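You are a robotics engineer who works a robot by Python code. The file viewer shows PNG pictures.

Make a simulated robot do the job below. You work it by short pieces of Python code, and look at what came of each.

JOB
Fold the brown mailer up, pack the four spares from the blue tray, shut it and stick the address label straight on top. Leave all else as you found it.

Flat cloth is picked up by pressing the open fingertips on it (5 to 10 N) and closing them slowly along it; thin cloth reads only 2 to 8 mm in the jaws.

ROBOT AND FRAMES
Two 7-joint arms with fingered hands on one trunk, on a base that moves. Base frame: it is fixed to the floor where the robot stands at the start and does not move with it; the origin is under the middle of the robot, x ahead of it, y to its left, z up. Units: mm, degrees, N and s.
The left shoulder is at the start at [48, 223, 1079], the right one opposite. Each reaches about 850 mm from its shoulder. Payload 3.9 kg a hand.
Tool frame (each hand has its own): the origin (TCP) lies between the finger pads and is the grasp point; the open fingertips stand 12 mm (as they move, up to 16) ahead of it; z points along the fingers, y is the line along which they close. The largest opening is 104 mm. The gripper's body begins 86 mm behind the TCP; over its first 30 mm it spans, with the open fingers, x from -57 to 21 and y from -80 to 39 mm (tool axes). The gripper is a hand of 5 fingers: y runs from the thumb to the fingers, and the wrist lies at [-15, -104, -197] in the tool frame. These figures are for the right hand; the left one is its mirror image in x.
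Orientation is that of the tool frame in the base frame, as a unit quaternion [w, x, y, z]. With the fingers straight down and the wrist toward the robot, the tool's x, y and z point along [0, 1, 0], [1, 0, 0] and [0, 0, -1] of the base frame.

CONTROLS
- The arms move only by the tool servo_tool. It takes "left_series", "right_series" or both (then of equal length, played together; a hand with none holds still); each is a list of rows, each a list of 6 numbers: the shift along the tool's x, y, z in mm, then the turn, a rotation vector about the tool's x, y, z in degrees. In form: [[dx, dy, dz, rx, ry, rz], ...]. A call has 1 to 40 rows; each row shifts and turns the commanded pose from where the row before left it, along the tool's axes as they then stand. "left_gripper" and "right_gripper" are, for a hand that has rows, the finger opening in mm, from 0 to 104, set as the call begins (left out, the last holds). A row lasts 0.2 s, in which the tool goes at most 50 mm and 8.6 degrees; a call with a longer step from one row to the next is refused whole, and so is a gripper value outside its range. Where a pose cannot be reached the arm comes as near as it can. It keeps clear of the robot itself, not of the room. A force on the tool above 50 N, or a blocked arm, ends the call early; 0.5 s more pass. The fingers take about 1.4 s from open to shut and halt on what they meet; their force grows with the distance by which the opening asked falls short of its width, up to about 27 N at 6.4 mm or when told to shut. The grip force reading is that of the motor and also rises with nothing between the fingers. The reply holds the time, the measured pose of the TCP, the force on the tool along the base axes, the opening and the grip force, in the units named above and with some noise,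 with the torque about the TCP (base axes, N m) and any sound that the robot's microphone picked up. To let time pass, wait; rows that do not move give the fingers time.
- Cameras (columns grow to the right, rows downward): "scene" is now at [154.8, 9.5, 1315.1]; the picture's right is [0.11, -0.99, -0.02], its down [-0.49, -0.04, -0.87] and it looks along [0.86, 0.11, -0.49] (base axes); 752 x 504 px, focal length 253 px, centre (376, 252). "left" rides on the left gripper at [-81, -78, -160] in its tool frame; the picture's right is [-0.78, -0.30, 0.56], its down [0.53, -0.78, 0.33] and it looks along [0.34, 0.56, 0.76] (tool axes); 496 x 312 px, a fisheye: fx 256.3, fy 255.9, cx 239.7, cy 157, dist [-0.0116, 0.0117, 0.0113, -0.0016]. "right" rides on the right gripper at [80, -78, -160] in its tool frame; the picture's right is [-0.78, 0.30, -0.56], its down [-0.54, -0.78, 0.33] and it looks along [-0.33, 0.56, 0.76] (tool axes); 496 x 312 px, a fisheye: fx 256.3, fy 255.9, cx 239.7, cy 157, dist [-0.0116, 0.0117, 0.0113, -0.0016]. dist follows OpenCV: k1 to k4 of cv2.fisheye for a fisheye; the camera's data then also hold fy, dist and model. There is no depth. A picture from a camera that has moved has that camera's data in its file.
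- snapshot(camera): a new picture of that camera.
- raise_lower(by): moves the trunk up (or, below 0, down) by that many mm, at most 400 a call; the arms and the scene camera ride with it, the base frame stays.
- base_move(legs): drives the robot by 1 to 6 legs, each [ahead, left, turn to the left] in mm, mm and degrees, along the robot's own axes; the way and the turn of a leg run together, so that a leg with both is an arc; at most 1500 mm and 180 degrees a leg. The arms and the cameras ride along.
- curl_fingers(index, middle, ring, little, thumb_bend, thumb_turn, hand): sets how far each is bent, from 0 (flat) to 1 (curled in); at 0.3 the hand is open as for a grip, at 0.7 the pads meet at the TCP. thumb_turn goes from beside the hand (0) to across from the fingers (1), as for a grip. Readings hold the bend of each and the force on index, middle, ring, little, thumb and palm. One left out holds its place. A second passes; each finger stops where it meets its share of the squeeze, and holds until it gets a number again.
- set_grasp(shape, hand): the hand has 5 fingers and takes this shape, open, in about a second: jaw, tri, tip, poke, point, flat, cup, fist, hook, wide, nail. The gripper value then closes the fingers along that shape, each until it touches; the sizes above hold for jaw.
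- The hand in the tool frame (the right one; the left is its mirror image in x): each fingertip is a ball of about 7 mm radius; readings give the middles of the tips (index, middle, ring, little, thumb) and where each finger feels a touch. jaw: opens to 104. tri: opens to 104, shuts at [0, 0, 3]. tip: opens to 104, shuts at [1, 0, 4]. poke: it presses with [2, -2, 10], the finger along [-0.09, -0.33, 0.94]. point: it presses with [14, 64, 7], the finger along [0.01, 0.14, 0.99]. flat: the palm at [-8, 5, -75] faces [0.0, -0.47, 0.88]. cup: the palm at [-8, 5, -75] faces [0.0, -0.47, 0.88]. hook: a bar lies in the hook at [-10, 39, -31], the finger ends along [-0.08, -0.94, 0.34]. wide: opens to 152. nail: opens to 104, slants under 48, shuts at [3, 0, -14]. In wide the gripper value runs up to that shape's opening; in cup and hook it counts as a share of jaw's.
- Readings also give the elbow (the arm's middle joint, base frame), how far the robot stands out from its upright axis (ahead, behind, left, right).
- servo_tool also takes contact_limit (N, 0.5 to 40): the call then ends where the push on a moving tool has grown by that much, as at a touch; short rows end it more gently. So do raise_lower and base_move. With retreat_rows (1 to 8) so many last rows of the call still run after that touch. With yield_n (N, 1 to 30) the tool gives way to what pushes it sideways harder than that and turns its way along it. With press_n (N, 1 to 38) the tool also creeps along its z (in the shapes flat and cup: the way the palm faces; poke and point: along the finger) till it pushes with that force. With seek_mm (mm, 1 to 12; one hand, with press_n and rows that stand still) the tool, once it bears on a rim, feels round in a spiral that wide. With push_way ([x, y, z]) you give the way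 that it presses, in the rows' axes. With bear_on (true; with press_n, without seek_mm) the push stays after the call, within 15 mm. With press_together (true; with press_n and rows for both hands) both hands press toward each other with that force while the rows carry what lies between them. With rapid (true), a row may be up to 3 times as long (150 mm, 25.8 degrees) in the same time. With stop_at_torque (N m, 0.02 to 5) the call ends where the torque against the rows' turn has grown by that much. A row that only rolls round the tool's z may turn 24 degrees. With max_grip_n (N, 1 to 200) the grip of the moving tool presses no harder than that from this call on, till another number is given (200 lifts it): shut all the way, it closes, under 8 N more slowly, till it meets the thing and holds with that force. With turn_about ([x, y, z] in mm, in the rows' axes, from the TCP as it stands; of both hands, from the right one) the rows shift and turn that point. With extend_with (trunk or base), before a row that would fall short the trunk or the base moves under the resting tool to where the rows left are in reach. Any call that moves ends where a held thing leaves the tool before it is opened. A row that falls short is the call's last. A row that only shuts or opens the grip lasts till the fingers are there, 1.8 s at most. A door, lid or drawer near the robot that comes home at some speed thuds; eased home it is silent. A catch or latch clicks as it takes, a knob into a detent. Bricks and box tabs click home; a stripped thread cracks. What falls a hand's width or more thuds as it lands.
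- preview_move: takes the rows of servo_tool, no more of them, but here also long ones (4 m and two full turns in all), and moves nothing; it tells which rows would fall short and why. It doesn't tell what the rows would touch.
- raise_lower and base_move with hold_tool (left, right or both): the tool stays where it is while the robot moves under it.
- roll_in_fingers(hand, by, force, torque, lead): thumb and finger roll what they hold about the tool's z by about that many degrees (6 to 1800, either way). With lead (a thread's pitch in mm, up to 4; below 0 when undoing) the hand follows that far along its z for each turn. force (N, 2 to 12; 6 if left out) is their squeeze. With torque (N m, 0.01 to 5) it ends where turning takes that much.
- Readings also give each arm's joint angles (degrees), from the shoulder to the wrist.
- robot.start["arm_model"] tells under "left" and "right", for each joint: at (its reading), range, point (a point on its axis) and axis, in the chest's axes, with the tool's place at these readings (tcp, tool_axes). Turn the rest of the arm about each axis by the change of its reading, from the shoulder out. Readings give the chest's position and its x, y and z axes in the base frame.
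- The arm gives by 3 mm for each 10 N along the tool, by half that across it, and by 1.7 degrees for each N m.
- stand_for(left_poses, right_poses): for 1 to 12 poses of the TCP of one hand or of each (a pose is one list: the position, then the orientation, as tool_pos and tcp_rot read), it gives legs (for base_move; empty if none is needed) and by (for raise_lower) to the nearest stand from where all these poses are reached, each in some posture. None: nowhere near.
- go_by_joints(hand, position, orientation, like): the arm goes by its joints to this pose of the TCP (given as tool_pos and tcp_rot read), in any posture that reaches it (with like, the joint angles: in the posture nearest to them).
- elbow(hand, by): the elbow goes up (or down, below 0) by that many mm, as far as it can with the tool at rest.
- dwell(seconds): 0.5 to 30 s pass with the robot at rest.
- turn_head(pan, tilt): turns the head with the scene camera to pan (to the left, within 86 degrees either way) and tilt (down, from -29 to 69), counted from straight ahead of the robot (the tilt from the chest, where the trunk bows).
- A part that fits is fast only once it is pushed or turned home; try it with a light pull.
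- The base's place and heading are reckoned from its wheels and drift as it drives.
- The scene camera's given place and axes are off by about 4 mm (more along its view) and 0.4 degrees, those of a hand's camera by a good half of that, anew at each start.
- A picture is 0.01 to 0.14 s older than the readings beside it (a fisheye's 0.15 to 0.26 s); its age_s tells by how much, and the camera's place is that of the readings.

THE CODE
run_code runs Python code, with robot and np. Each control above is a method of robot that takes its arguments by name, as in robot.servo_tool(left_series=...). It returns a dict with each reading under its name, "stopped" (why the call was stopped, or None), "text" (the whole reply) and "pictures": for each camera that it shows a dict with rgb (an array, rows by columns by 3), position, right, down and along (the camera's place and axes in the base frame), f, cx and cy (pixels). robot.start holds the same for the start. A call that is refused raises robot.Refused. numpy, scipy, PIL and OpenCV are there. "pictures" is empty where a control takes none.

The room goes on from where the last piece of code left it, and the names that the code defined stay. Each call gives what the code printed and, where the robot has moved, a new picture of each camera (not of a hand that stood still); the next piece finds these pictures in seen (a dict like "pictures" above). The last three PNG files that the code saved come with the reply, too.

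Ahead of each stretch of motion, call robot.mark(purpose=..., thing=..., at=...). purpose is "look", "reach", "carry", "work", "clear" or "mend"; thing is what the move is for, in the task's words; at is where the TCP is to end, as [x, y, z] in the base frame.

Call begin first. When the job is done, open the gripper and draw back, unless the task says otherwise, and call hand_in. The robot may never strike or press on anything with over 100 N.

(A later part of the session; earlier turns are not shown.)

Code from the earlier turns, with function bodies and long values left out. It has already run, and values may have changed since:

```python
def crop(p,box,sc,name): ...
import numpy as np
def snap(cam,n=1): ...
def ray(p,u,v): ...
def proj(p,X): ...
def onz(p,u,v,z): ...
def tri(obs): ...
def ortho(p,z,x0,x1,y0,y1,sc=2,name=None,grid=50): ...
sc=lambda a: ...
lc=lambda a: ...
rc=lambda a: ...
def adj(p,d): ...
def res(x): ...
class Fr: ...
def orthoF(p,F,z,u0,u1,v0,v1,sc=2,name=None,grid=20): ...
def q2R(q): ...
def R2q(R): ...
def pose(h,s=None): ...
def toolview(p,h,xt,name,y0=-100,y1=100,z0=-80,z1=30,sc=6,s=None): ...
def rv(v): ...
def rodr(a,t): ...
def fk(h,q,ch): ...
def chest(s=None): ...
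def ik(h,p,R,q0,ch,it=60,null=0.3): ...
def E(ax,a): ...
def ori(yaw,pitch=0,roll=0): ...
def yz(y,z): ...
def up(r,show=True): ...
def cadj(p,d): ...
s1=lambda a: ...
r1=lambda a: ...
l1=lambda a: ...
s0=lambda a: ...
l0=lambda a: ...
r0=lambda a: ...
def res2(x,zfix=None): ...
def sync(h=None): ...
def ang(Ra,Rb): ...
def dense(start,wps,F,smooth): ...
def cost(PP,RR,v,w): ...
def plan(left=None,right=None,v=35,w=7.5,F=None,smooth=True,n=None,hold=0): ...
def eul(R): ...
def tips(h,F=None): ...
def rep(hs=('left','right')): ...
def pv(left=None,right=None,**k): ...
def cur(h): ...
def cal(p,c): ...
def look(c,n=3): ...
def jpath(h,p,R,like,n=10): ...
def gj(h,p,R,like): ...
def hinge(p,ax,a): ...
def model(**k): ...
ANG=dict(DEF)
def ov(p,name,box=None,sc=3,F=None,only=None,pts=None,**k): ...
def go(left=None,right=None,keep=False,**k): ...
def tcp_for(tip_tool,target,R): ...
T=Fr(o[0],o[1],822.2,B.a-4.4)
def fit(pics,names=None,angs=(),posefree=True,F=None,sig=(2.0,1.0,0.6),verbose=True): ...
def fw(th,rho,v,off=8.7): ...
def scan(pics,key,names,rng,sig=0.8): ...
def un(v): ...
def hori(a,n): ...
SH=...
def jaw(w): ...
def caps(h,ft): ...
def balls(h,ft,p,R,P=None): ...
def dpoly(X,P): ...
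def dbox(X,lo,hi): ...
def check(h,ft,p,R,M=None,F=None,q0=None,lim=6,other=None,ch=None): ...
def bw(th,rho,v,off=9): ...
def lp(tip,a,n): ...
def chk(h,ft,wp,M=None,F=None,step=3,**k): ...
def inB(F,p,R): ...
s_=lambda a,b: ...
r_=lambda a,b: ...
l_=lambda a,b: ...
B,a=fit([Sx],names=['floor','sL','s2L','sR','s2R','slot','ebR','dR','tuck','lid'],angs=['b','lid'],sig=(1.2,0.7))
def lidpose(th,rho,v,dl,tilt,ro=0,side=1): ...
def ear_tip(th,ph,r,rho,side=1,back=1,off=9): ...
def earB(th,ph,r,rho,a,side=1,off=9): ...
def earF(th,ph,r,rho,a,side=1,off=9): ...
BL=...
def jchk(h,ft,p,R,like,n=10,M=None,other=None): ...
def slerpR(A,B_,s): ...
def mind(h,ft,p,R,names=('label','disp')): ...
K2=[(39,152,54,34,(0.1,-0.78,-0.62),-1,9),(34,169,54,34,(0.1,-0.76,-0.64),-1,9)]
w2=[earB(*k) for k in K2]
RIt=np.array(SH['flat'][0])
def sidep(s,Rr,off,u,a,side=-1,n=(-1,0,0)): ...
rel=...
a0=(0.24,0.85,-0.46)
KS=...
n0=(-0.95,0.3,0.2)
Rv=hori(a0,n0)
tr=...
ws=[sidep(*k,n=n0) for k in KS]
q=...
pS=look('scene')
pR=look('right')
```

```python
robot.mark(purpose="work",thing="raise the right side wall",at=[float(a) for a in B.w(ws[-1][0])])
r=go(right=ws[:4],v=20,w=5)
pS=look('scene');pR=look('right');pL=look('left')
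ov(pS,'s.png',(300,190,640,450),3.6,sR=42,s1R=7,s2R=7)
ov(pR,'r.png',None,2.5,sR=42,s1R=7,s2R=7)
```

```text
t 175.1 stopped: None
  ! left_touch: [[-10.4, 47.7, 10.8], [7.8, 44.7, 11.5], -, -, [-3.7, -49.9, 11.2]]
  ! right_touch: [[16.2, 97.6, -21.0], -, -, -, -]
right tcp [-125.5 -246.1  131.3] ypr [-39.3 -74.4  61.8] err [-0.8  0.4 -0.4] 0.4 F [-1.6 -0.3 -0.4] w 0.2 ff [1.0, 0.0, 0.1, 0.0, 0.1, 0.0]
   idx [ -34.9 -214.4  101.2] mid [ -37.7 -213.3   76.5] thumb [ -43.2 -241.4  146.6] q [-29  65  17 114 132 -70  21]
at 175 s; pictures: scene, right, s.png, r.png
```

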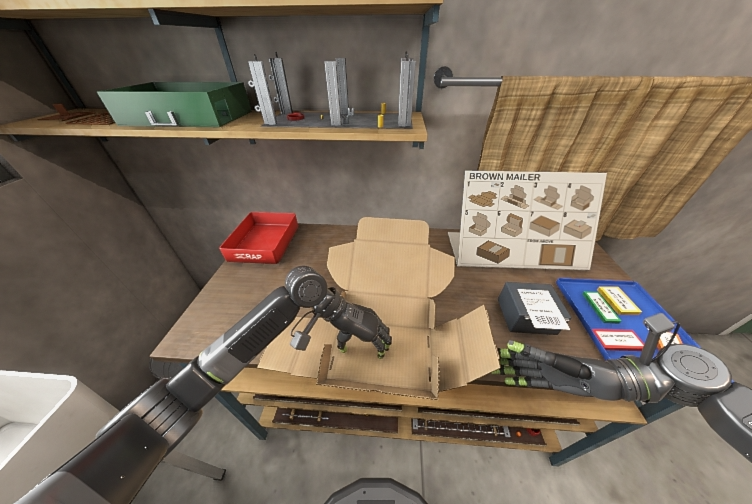

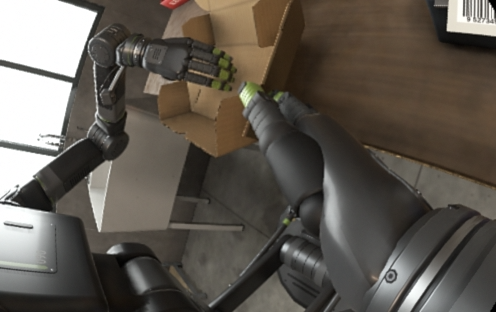

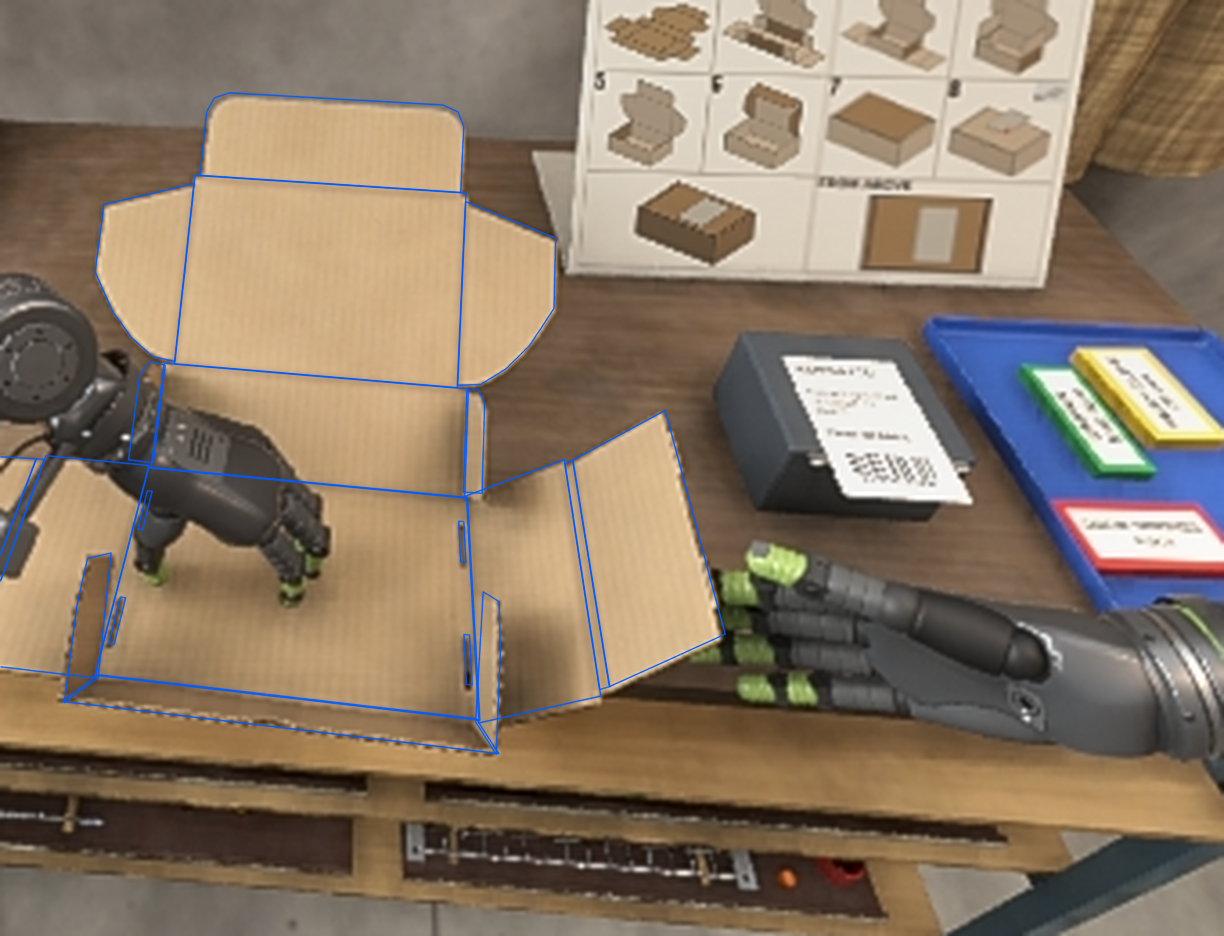

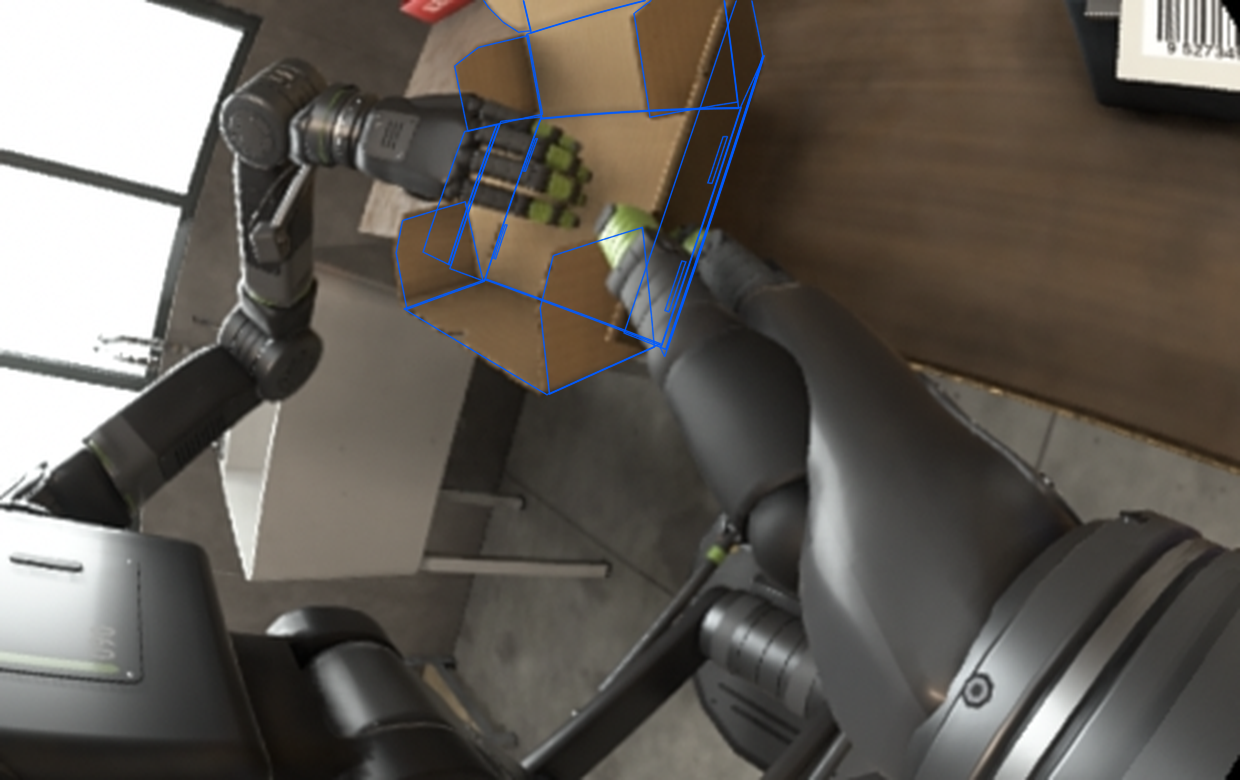

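```python
r=go(right=ws[4:],v=18,w=5)
pS=look('scene');pR=look('right');pL=look('left')
ov(pS,'s.png',(300,190,640,450),3.6,sR=94,s1R=9,s2R=9,efR=92,ebR=92)
ov(pL,'l.png',None,2.5,sR=94,s1R=9,s2R=9,efR=92,ebR=92)
```

```text
t 177.2 stopped: None
  ! left_touch: [[-10.1, 47.2, 10.7], [8.0, 44.5, 10.8], -, -, [-4.0, -49.7, 10.8]]
  ! right_touch: [-, [-9.1, 113.1, -17.2], -, -, -]
right tcp [ -99.2 -124.5  170.2] ypr [-34.9 -71.5  55.8] err [ 2.5  0.1 -0.1] 0.6 F [-0.4 -1.2  0.5] w 0.2 ff [0.1, 1.4, 0.0, 0.0, 0.1, 0.0]
   idx [-11.8 -93.1 132.9] mid [-14.9 -96.6 108.3] thumb [ -16.5 -115.8  181.4] q [ 14  64 -20 124 116 -60  52]
at 177 s; pictures: scene, right, s.png, l.png
```

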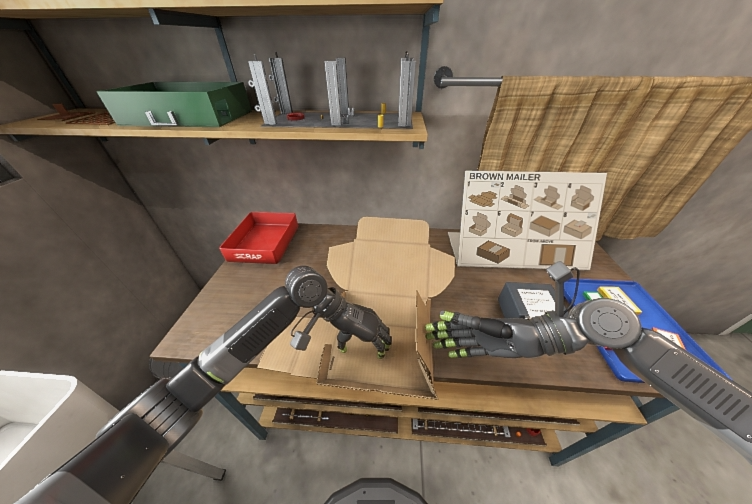

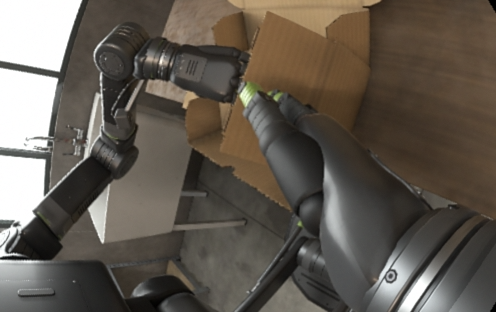

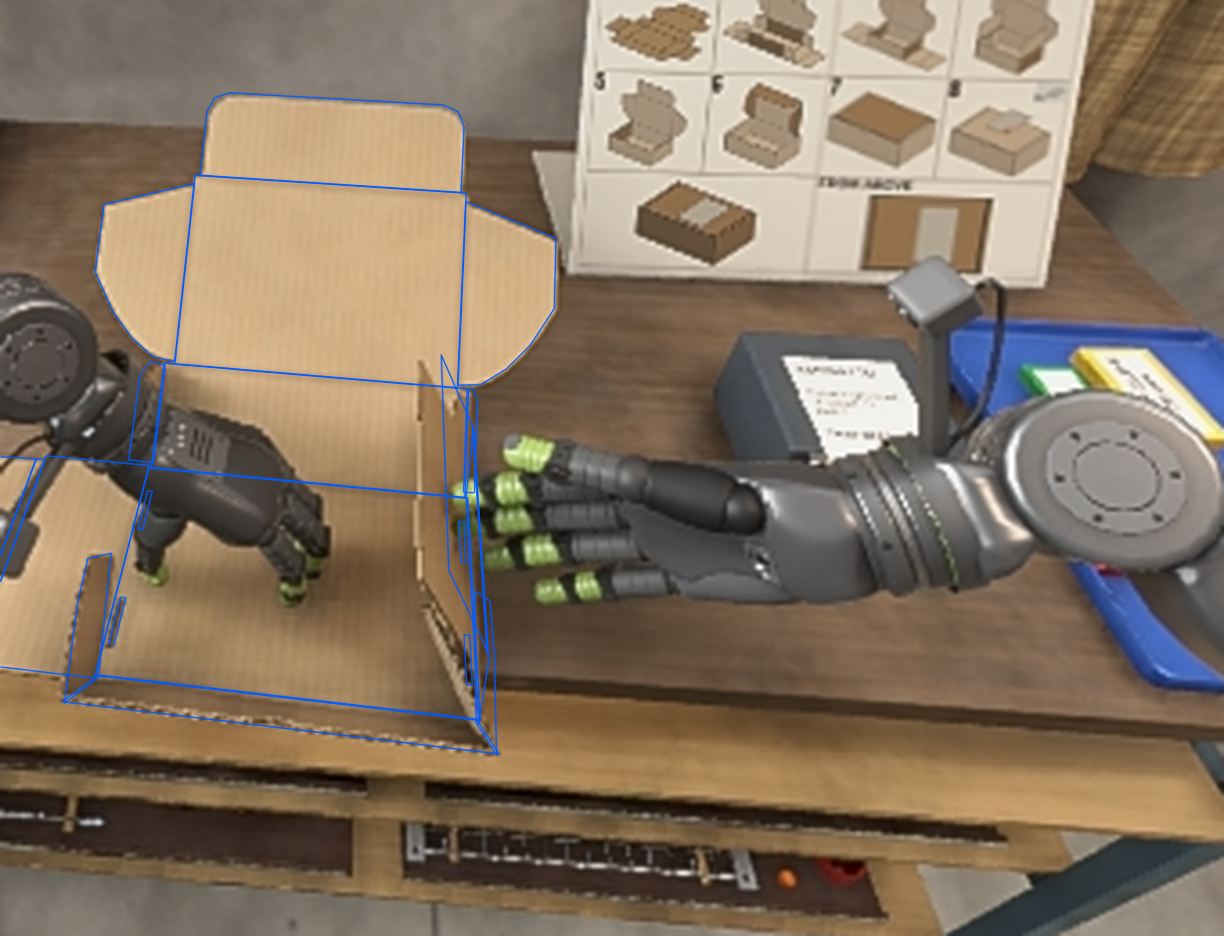

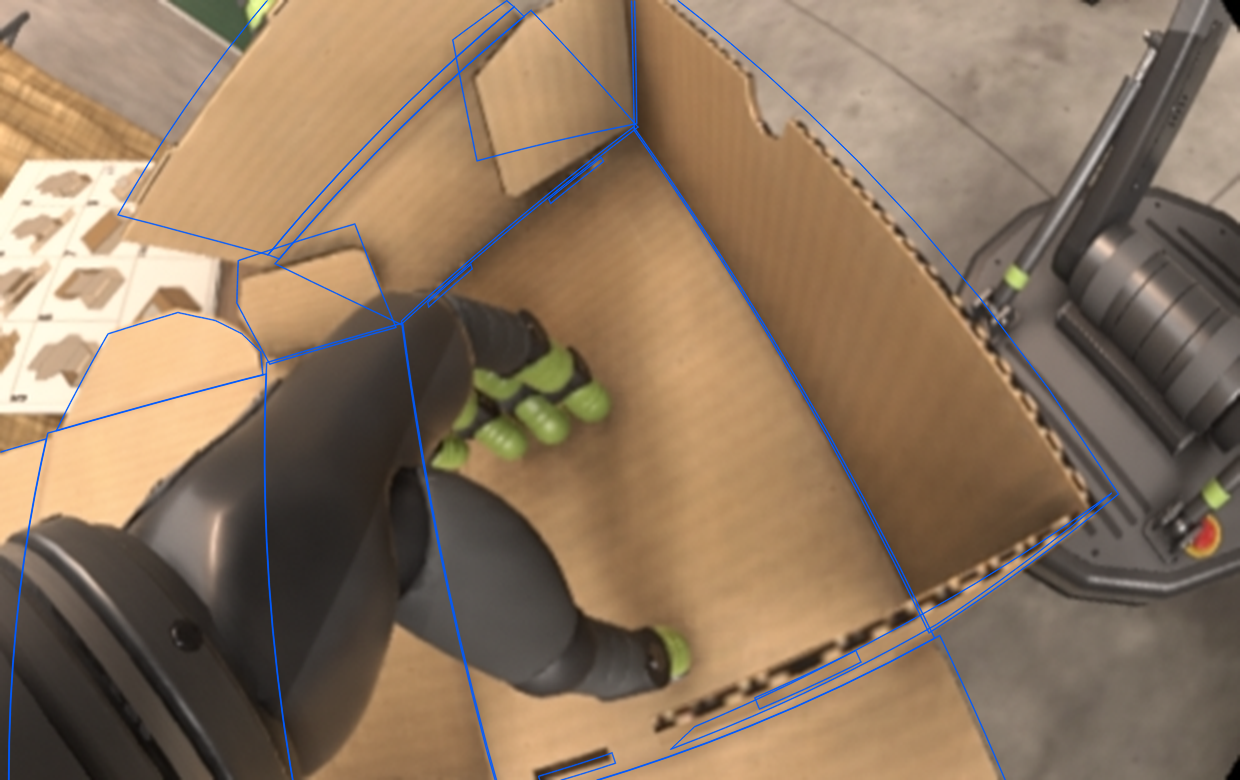

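```python
def earpt(th,rho,r,v,back=1):
    t=np.radians(th);return np.array([back*(76+rho*np.cos(t)-r*np.sin(t)),v,-1+rho*np.sin(t)+r*np.cos(t)])
def leanR(l,s=1): t=np.radians(l);return yz([0,s,0],[np.sin(t),0,-np.cos(t)])
def pinchB(th,v=-116,rho=48,r=54,dl=0): return earpt(th,rho,r,v),leanR(th-67+dl)
ANG.update(sR=49,s1R=2,s2R=2)
relS=[sidep(85,138,9,-15,(0.12,0.86,-0.48),n=n0),sidep(62,142,9,-15,(0.12,0.86,-0.48),n=n0),sidep(50,158,16,-10,(0.12,0.84,-0.52),n=n0)]
pP,RP=pinchB(34)
Rm=slerpR(relS[-1][1],RP,0.25);Rm2=slerpR(relS[-1][1],RP,0.6)
tr=[(tcp_for(RIt,[5,-258,150],Rm),Rm),(tcp_for(RIt,[50,-205,195],Rm2),Rm2),(pP-RP[:,2]*85,RP)]
sync('right');chk('right',SH['flat'],relS+tr,step=1,other=BL)
q=[50,40,-60,90,70,-70,-30]
for th in(34,50,70,87):
    a=dict(ANG);a.update(b=th);q,_=check('right',jaw(3),*pinchB(th),model(**a),q0=q,other=BL,lim=10)
q,_=check('right',jaw(44),*pinchB(34),model(**ANG),q0=q,other=BL,lim=10)
r=pv(right=relS+tr+[pinchB(t) for t in(34,50,70,87)],v=45,w=8.4)
```

```text
[-102 -158  171] q [  3  65  -9 122 121 -64  44]  ['l2/s2R -9']
   [-102 -192  167] q [ -4  62   2 118 123 -71  40]  ['r2/s2R -9']
   [-102 -224  156] q [ -9  59   9 114 123 -78  36]  ['m3/s2R -7']
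   [ -98 -256  147] q [-11  60  13 110 123 -83  34]  ['i3/s2R 5']
   [ -93 -281  149] q [ -8  62  11 105 125 -88  26]  []
   [ -86 -303  157] q [ -2  65   7  99 128 -92  17]  []
   [ -77 -314  164] q [  6  68   0  95 130 -95  10]  []
   [ -64 -313  170] q [ 17  68 -10  92 130 -97   4]  []
   [ -46 -307  176] q [ 30  66 -21  88 129 -99   0]  []
   [ -26 -300  181] q [  42   63  -30   84  128 -101   -6]  []
   [  -7 -291  183] q [  51   61  -39   80  128 -103  -12]  []
   [  18 -275  183] q [  60   56  -48   75  127 -104  -18]  []
   [  44 -253  181] q [  67   51  -55   69  126 -104  -24]  []
   [  66 -229  177] q [  72   45  -60   63  124 -103  -30]  []
   [  86 -202  171] q [  76   39  -64   57  123 -103  -36]  []
   [ 104 -174  163] q [  78   33  -66   50  121 -103  -41]  []
   [ 119 -145  153] q [  79   26  -67   43  119 -103  -47]  []
   [ 132 -116  142] q [  80   19  -67   35  115 -103  -53]  []
   [  86 -116   71] q [ 66  27 -59  55 108 -96 -47]  ['m3/ebR -0']
   [  65 -116   70] q [ 62  38 -60  81 103 -82 -43]  ['m3/ebR -0']
   [  42 -116   63] q [ 57  49 -61 105  88 -65 -38]  ['m3/ebR -0']
   [  25 -116   50] q [ 50  55 -62 120  67 -53 -32]  ['m3/ebR -0']
   [  86 -116   71] q [ 69  28 -65  55 113 -94 -48]  []
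[23] every row is in reach
right fingertips at the last pose, as now bent (base frame): [[580.0, 19.0, 891.0], [602.0, 31.0, 895.0], [622.0, 24.0, 906.0], [641.0, 4.0, 925.0], [549.0, -22.0, 903.0]]
at 177 s; pictures: scene
```

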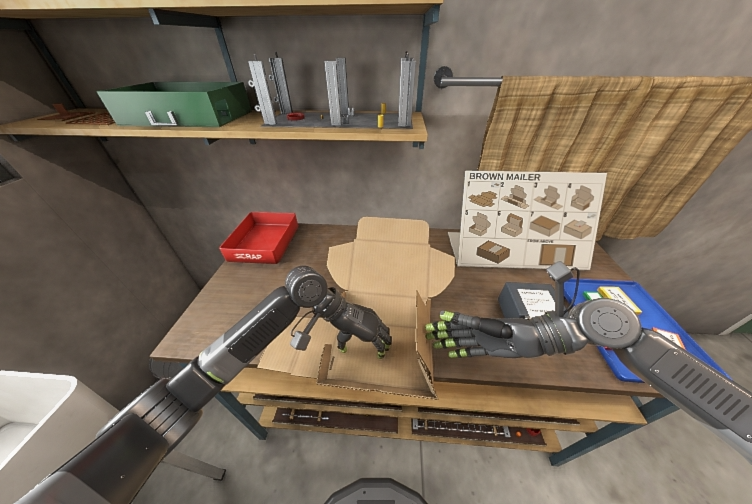

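```python
def pinchB(th,v=-116,rho=48,r=54): return earpt(th,rho,r,v),leanR(-14+(th-34)*36/53)
pP,RP=pinchB(34)
Rm=slerpR(relS[-1][1],RP,0.25);Rm2=slerpR(relS[-1][1],RP,0.6)
hov=(pP-RP[:,2]*72+[0,-12,0],RP)
tr=[(tcp_for(RIt,[0,-258,152],Rm),Rm),(tcp_for(RIt,[40,-190,190],Rm2),Rm2),hov]
sync('right');chk('right',SH['flat'],relS+tr,step=2,other=BL)
check('right',jaw(104),*hov,model(**ANG),other=BL,q0=[60,40,-60,80,100,-80,-40],lim=15)
robot.mark(purpose="reach",thing="back right ear, to stand the back wall up",at=[float(a) for a in B.w(pP)])
r=go(right=relS+tr,v=32,w=8)
if not r['stopped']: r=up(robot.set_grasp(shape='jaw',hand='right'),False);rep(['right'])
pS=look('scene');pR=look('right');pL=look('left')
ov(pS,'s.png',(300,190,640,450),3.6)
ov(pR,'r.png',None,2.5)
```

```text
[-102 -192  167] q [ -5  66   0 118 126 -68  37]  ['r2/s2R -9']
   [ -98 -258  147] q [-13  64  12 110 126 -80  31]  []
   [ -90 -299  155] q [ -6  66  10 102 127 -89  17]  []
   [ -77 -314  164] q [  6  69   0  98 128 -93   4]  []
   [ -48 -300  170] q [ 27  67 -17  95 125 -95  -5]  []
   [ -14 -277  172] q [ 44  62 -30  91 120 -96 -14]  []
   [  28 -238  169] q [ 58  55 -43  86 115 -95 -24]  []
   [  69 -185  157] q [ 66  46 -52  81 110 -92 -34]  []
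   [ 103 -128  140] q [ 72  37 -59  75 105 -88 -44]  []
   [ 103 -128  140] q [ 72  37 -60  75 106 -87 -44]  []
t 181.9 stopped: None
  ! left_touch: [[-9.9, 48.0, 10.4], [8.8, 44.6, 11.2], -, -, [-3.8, -50.6, 10.8]]
right tcp [ 100.4 -128.5  139.4] ypr [90.3 -0.2 14.4] err [-2.6 -0.5 -1.1] 0.6 F [0.4 0.2 0.2] w 0.2 ff [0.0, 0.1, 0.0, 0.1, 0.0, 0.0]
   idx [ 95.  -32.2 165.9] mid [114.5 -20.8 156. ] thumb [ 73.1 -71.8 194.9] q [  61   30  -38   76   91 -100  -41]
t 182.8 stopped: None
  ! left_touch: [[-9.9, 48.6, 11.5], [9.3, 45.3, 10.8], -, -, [-4.6, -50.1, 12.0]]
right tcp [ 100.4 -128.6  139.4] ypr [90.3 -0.1 14.4] err [-2.7 -0.6 -1.1] 0.5 F [-0.6 -0.5  0.5] w 100.0 ff [0.0, 0.0, 0.0, 0.1, 0.1, 0.1]
   idx [ 93.3 -66.8 138.6] mid [108.3 -68.1 132.2] thumb [  90.7 -181.2  137.7] q [  61   30  -38   76   91 -100  -41]
at 183 s; pictures: scene, right, s.png, r.png
```

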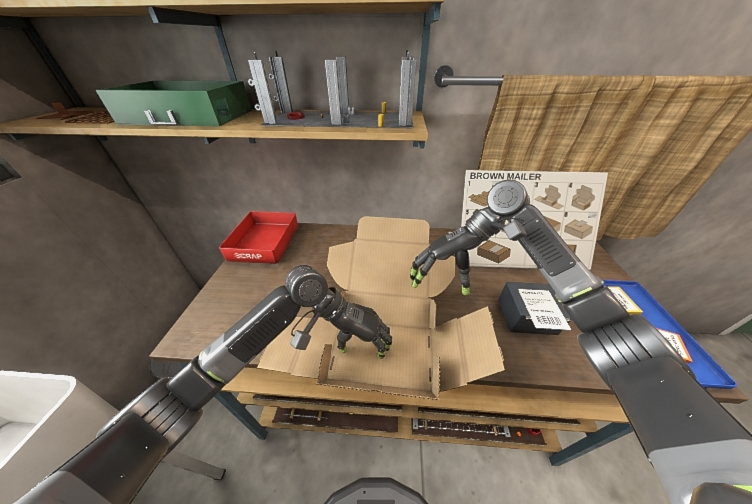

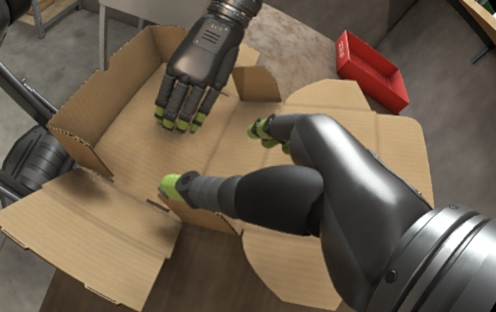

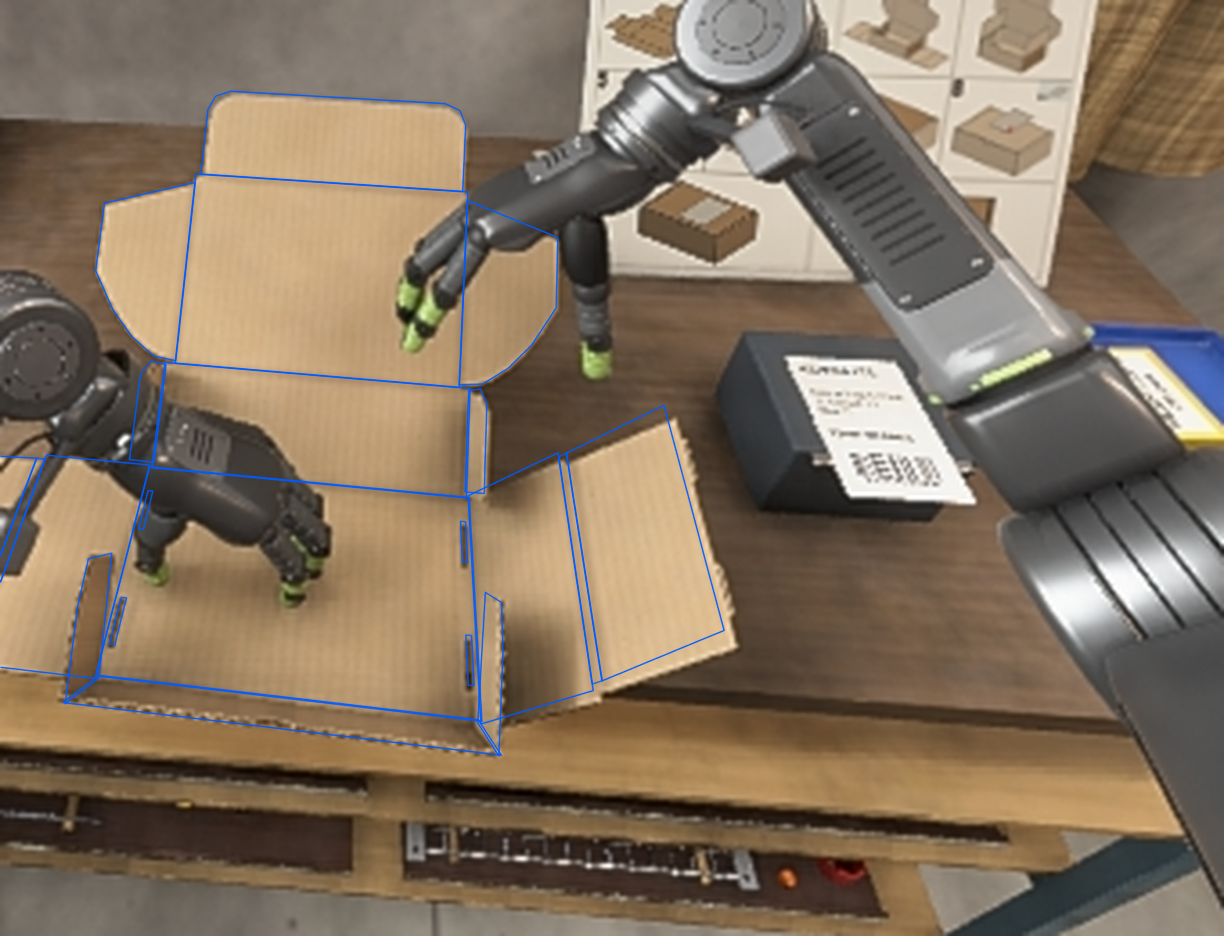

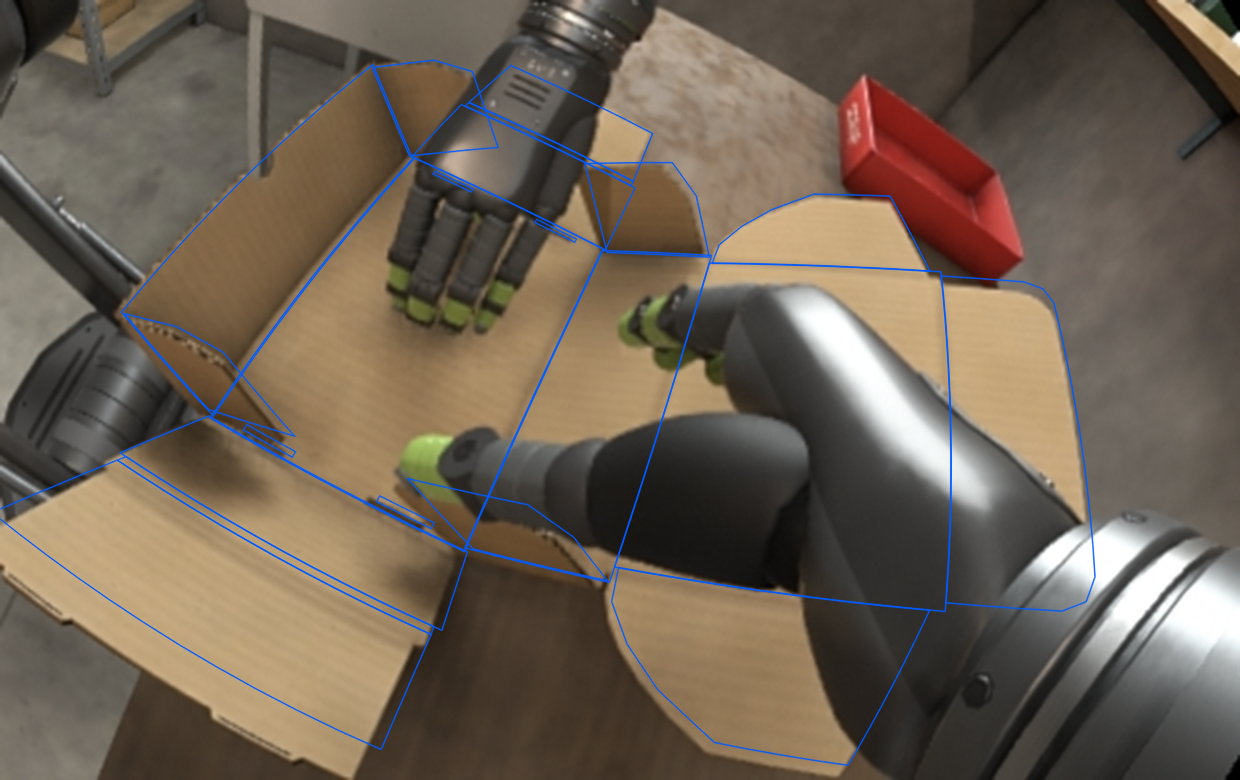

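```python
ANG.update(s1R=0,s2R=0)
ANG['sR']=scan([pS,pR],'sR',['sR','s2R'],np.arange(35,52,1.))
e=scan([pS,pR],'ebR',['ebR'],np.arange(74,96,1.));e2=scan([pS,pR],'efR',['efR'],np.arange(76,98,1.))
ov(pR,'r.png',(0,100,300,312),4,ebR=83,efR=87)
pP,RP=pinchB(34,v=-121)
r=go(right=[(pP-RP[:,2]*35,RP),(pP,RP)],rg=46,v=18,w=5)
if not r['stopped']:
    r=up(robot.servo_tool(right_series=[[0]*6],right_gripper=0,max_grip_n=10),False);rep(['right'])
pS=look('scene');pR=look('right')
ov(pS,'s.png',(300,190,640,450),3.6)
```

```text
sR [(45.0, 114), (44.0, 102), (43.0, 91), (46.0, 84)] median 70
ebR [(86.0, 35), (87.0, 34), (88.0, 33), (85.0, 32)] median 22
efR [(86.0, 33), (90.0, 32), (89.0, 32), (85.0, 32)] median 25
t 184.2 stopped: None
  ! left_touch: [[-10.2, 47.7, 11.0], [9.1, 44.8, 11.0], -, -, [-4.1, -49.8, 10.7]]
right tcp [  86.2 -120.    71.8] ypr [90.3 -0.  13.8] err [0.6 1.  1.2] 0.4 F [-1.  -0.3  0. ] w 50.4 ff [0.0, 0.0, 0.0, 0.0, 0.0, 0.1]
   idx [ 80.2 -90.8  69.3] mid [ 95.4 -89.8  65.3] thumb [  86.3 -155.3   69.3] q [ 54  31 -40  79  88 -93 -45]
t 186.3 stopped: None
  ! left_mean force: [-0.92, -0.95, 13.57]
  ! left_touch: [[-9.9, 47.5, 11.5], [9.5, 45.1, 11.0], -, -, [-3.6, -49.7, 10.6]]
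  ! right_mean force: [0.07, 0.19, -0.03]
  ! right_touch: [[5.5, -2.3, 3.7], [-11.2, -0.5, 4.0], [-29.0, -0.1, 1.1], -, [-0.1, -5.1, 2.3]]
right tcp [  86.2 -119.7   70.8] ypr [90.1 -0.  13.8] err [0.6 1.3 0.2] 0.2 F [0.8 1.2 0.5] w 0.1 ff [5.7, 1.8, 2.7, 0.1, 9.1, 0.1]
   idx [  79.7 -117.3   68.3] mid [  95.3 -114.2   63.9] thumb [  85.9 -129.7   67.6] q [ 54  31 -40  79  88 -93 -45]
at 186 s; pictures: scene, right, r.png, s.png
```

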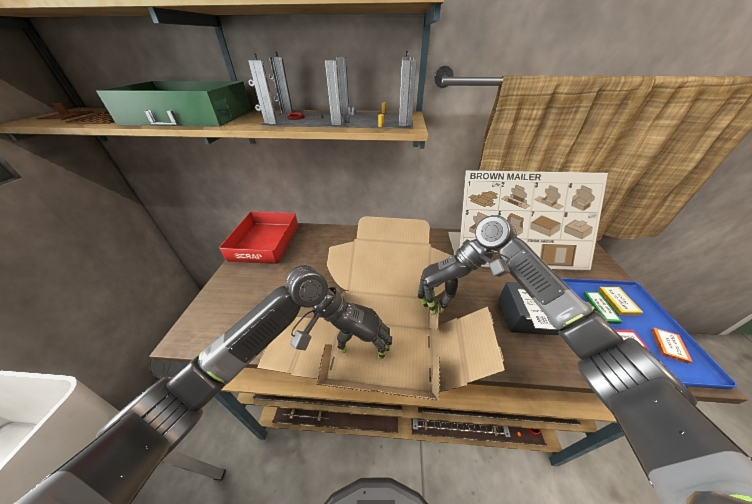

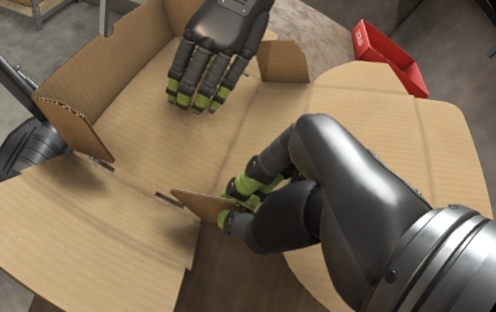

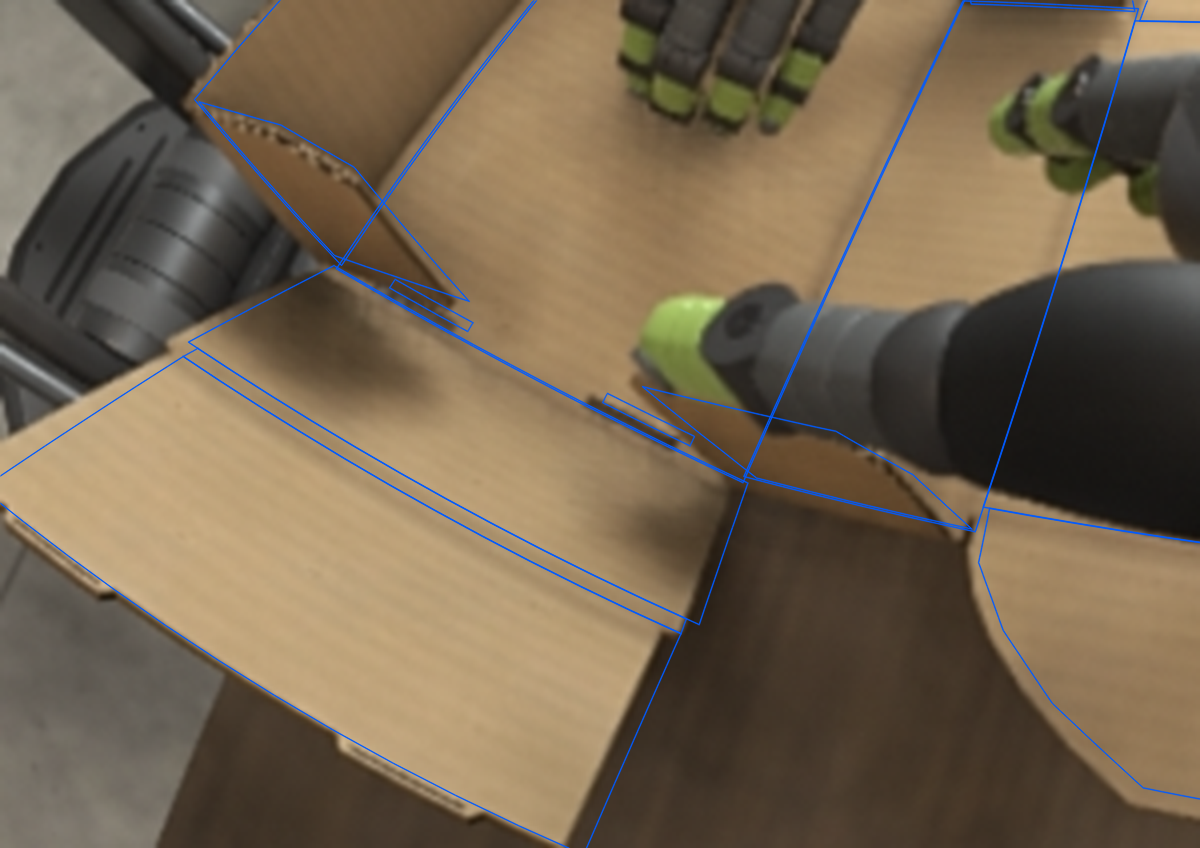

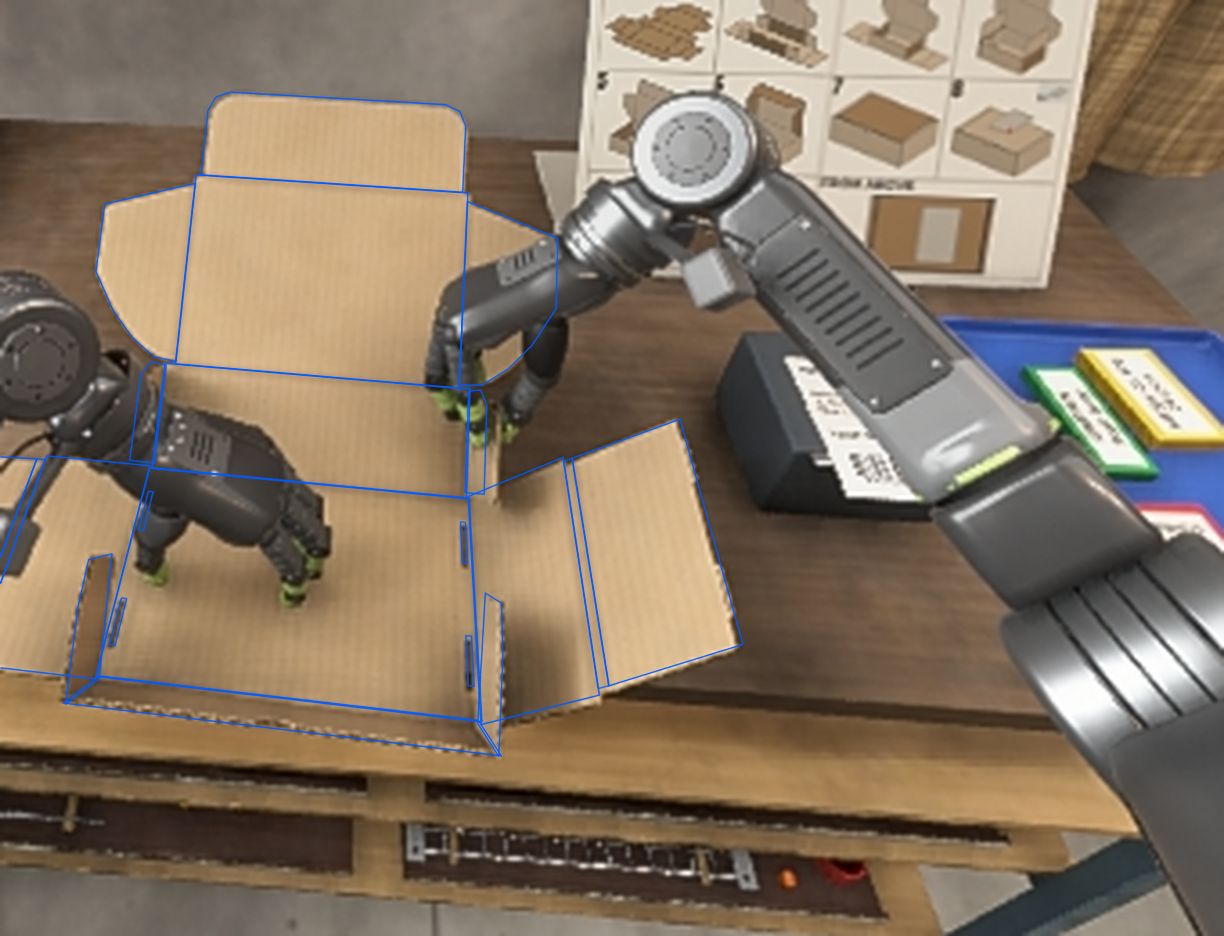

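```python
arc=[pinchB(45,-117),pinchB(60,-114),pinchB(75,-112.5),pinchB(87,-112.5)]
robot.mark(purpose="work",thing="stand the back wall upright by its ear",at=[float(a) for a in B.w(arc[-1][0])])
r=go(right=arc,v=12,w=4)
pS=look('scene');pR=look('right');pL=look('left')
ANG.update(b=87,ebR=90)
ov(pS,'s.png',(280,130,600,450),3.6)
ov(pR,'r.png',None,2.5)
ov(pL,'l.png',None,2.5)
```

```text
t 188.7 stopped: None
  ! left_touch: [[-10.2, 48.0, 10.5], [8.5, 45.0, 10.9], -, -, [-3.8, -50.5, 10.3]]
  ! right_touch: [[6.5, -1.5, 4.7], [-11.1, -1.9, 2.9], [-27.6, -0.8, -0.2], -, [0.4, -4.0, 2.4]]
right tcp [  23.7 -112.5   52.8] ypr [ 90.    0.2 -22.2] err [-0.8 -0.   3. ] 0.3 F [2.4 0.3 2.9] w 0.1 ff [6.2, 2.4, 2.0, 0.1, 10.1, 0.0]
   idx [  21.1 -108.3   47. ] mid [  35.3 -108.1   54.4] thumb [  25.4 -122.5   50. ] q [ 32  45 -38 122  60 -67 -39]
at 189 s; pictures: scene, right, s.png, r.png, l.png
```

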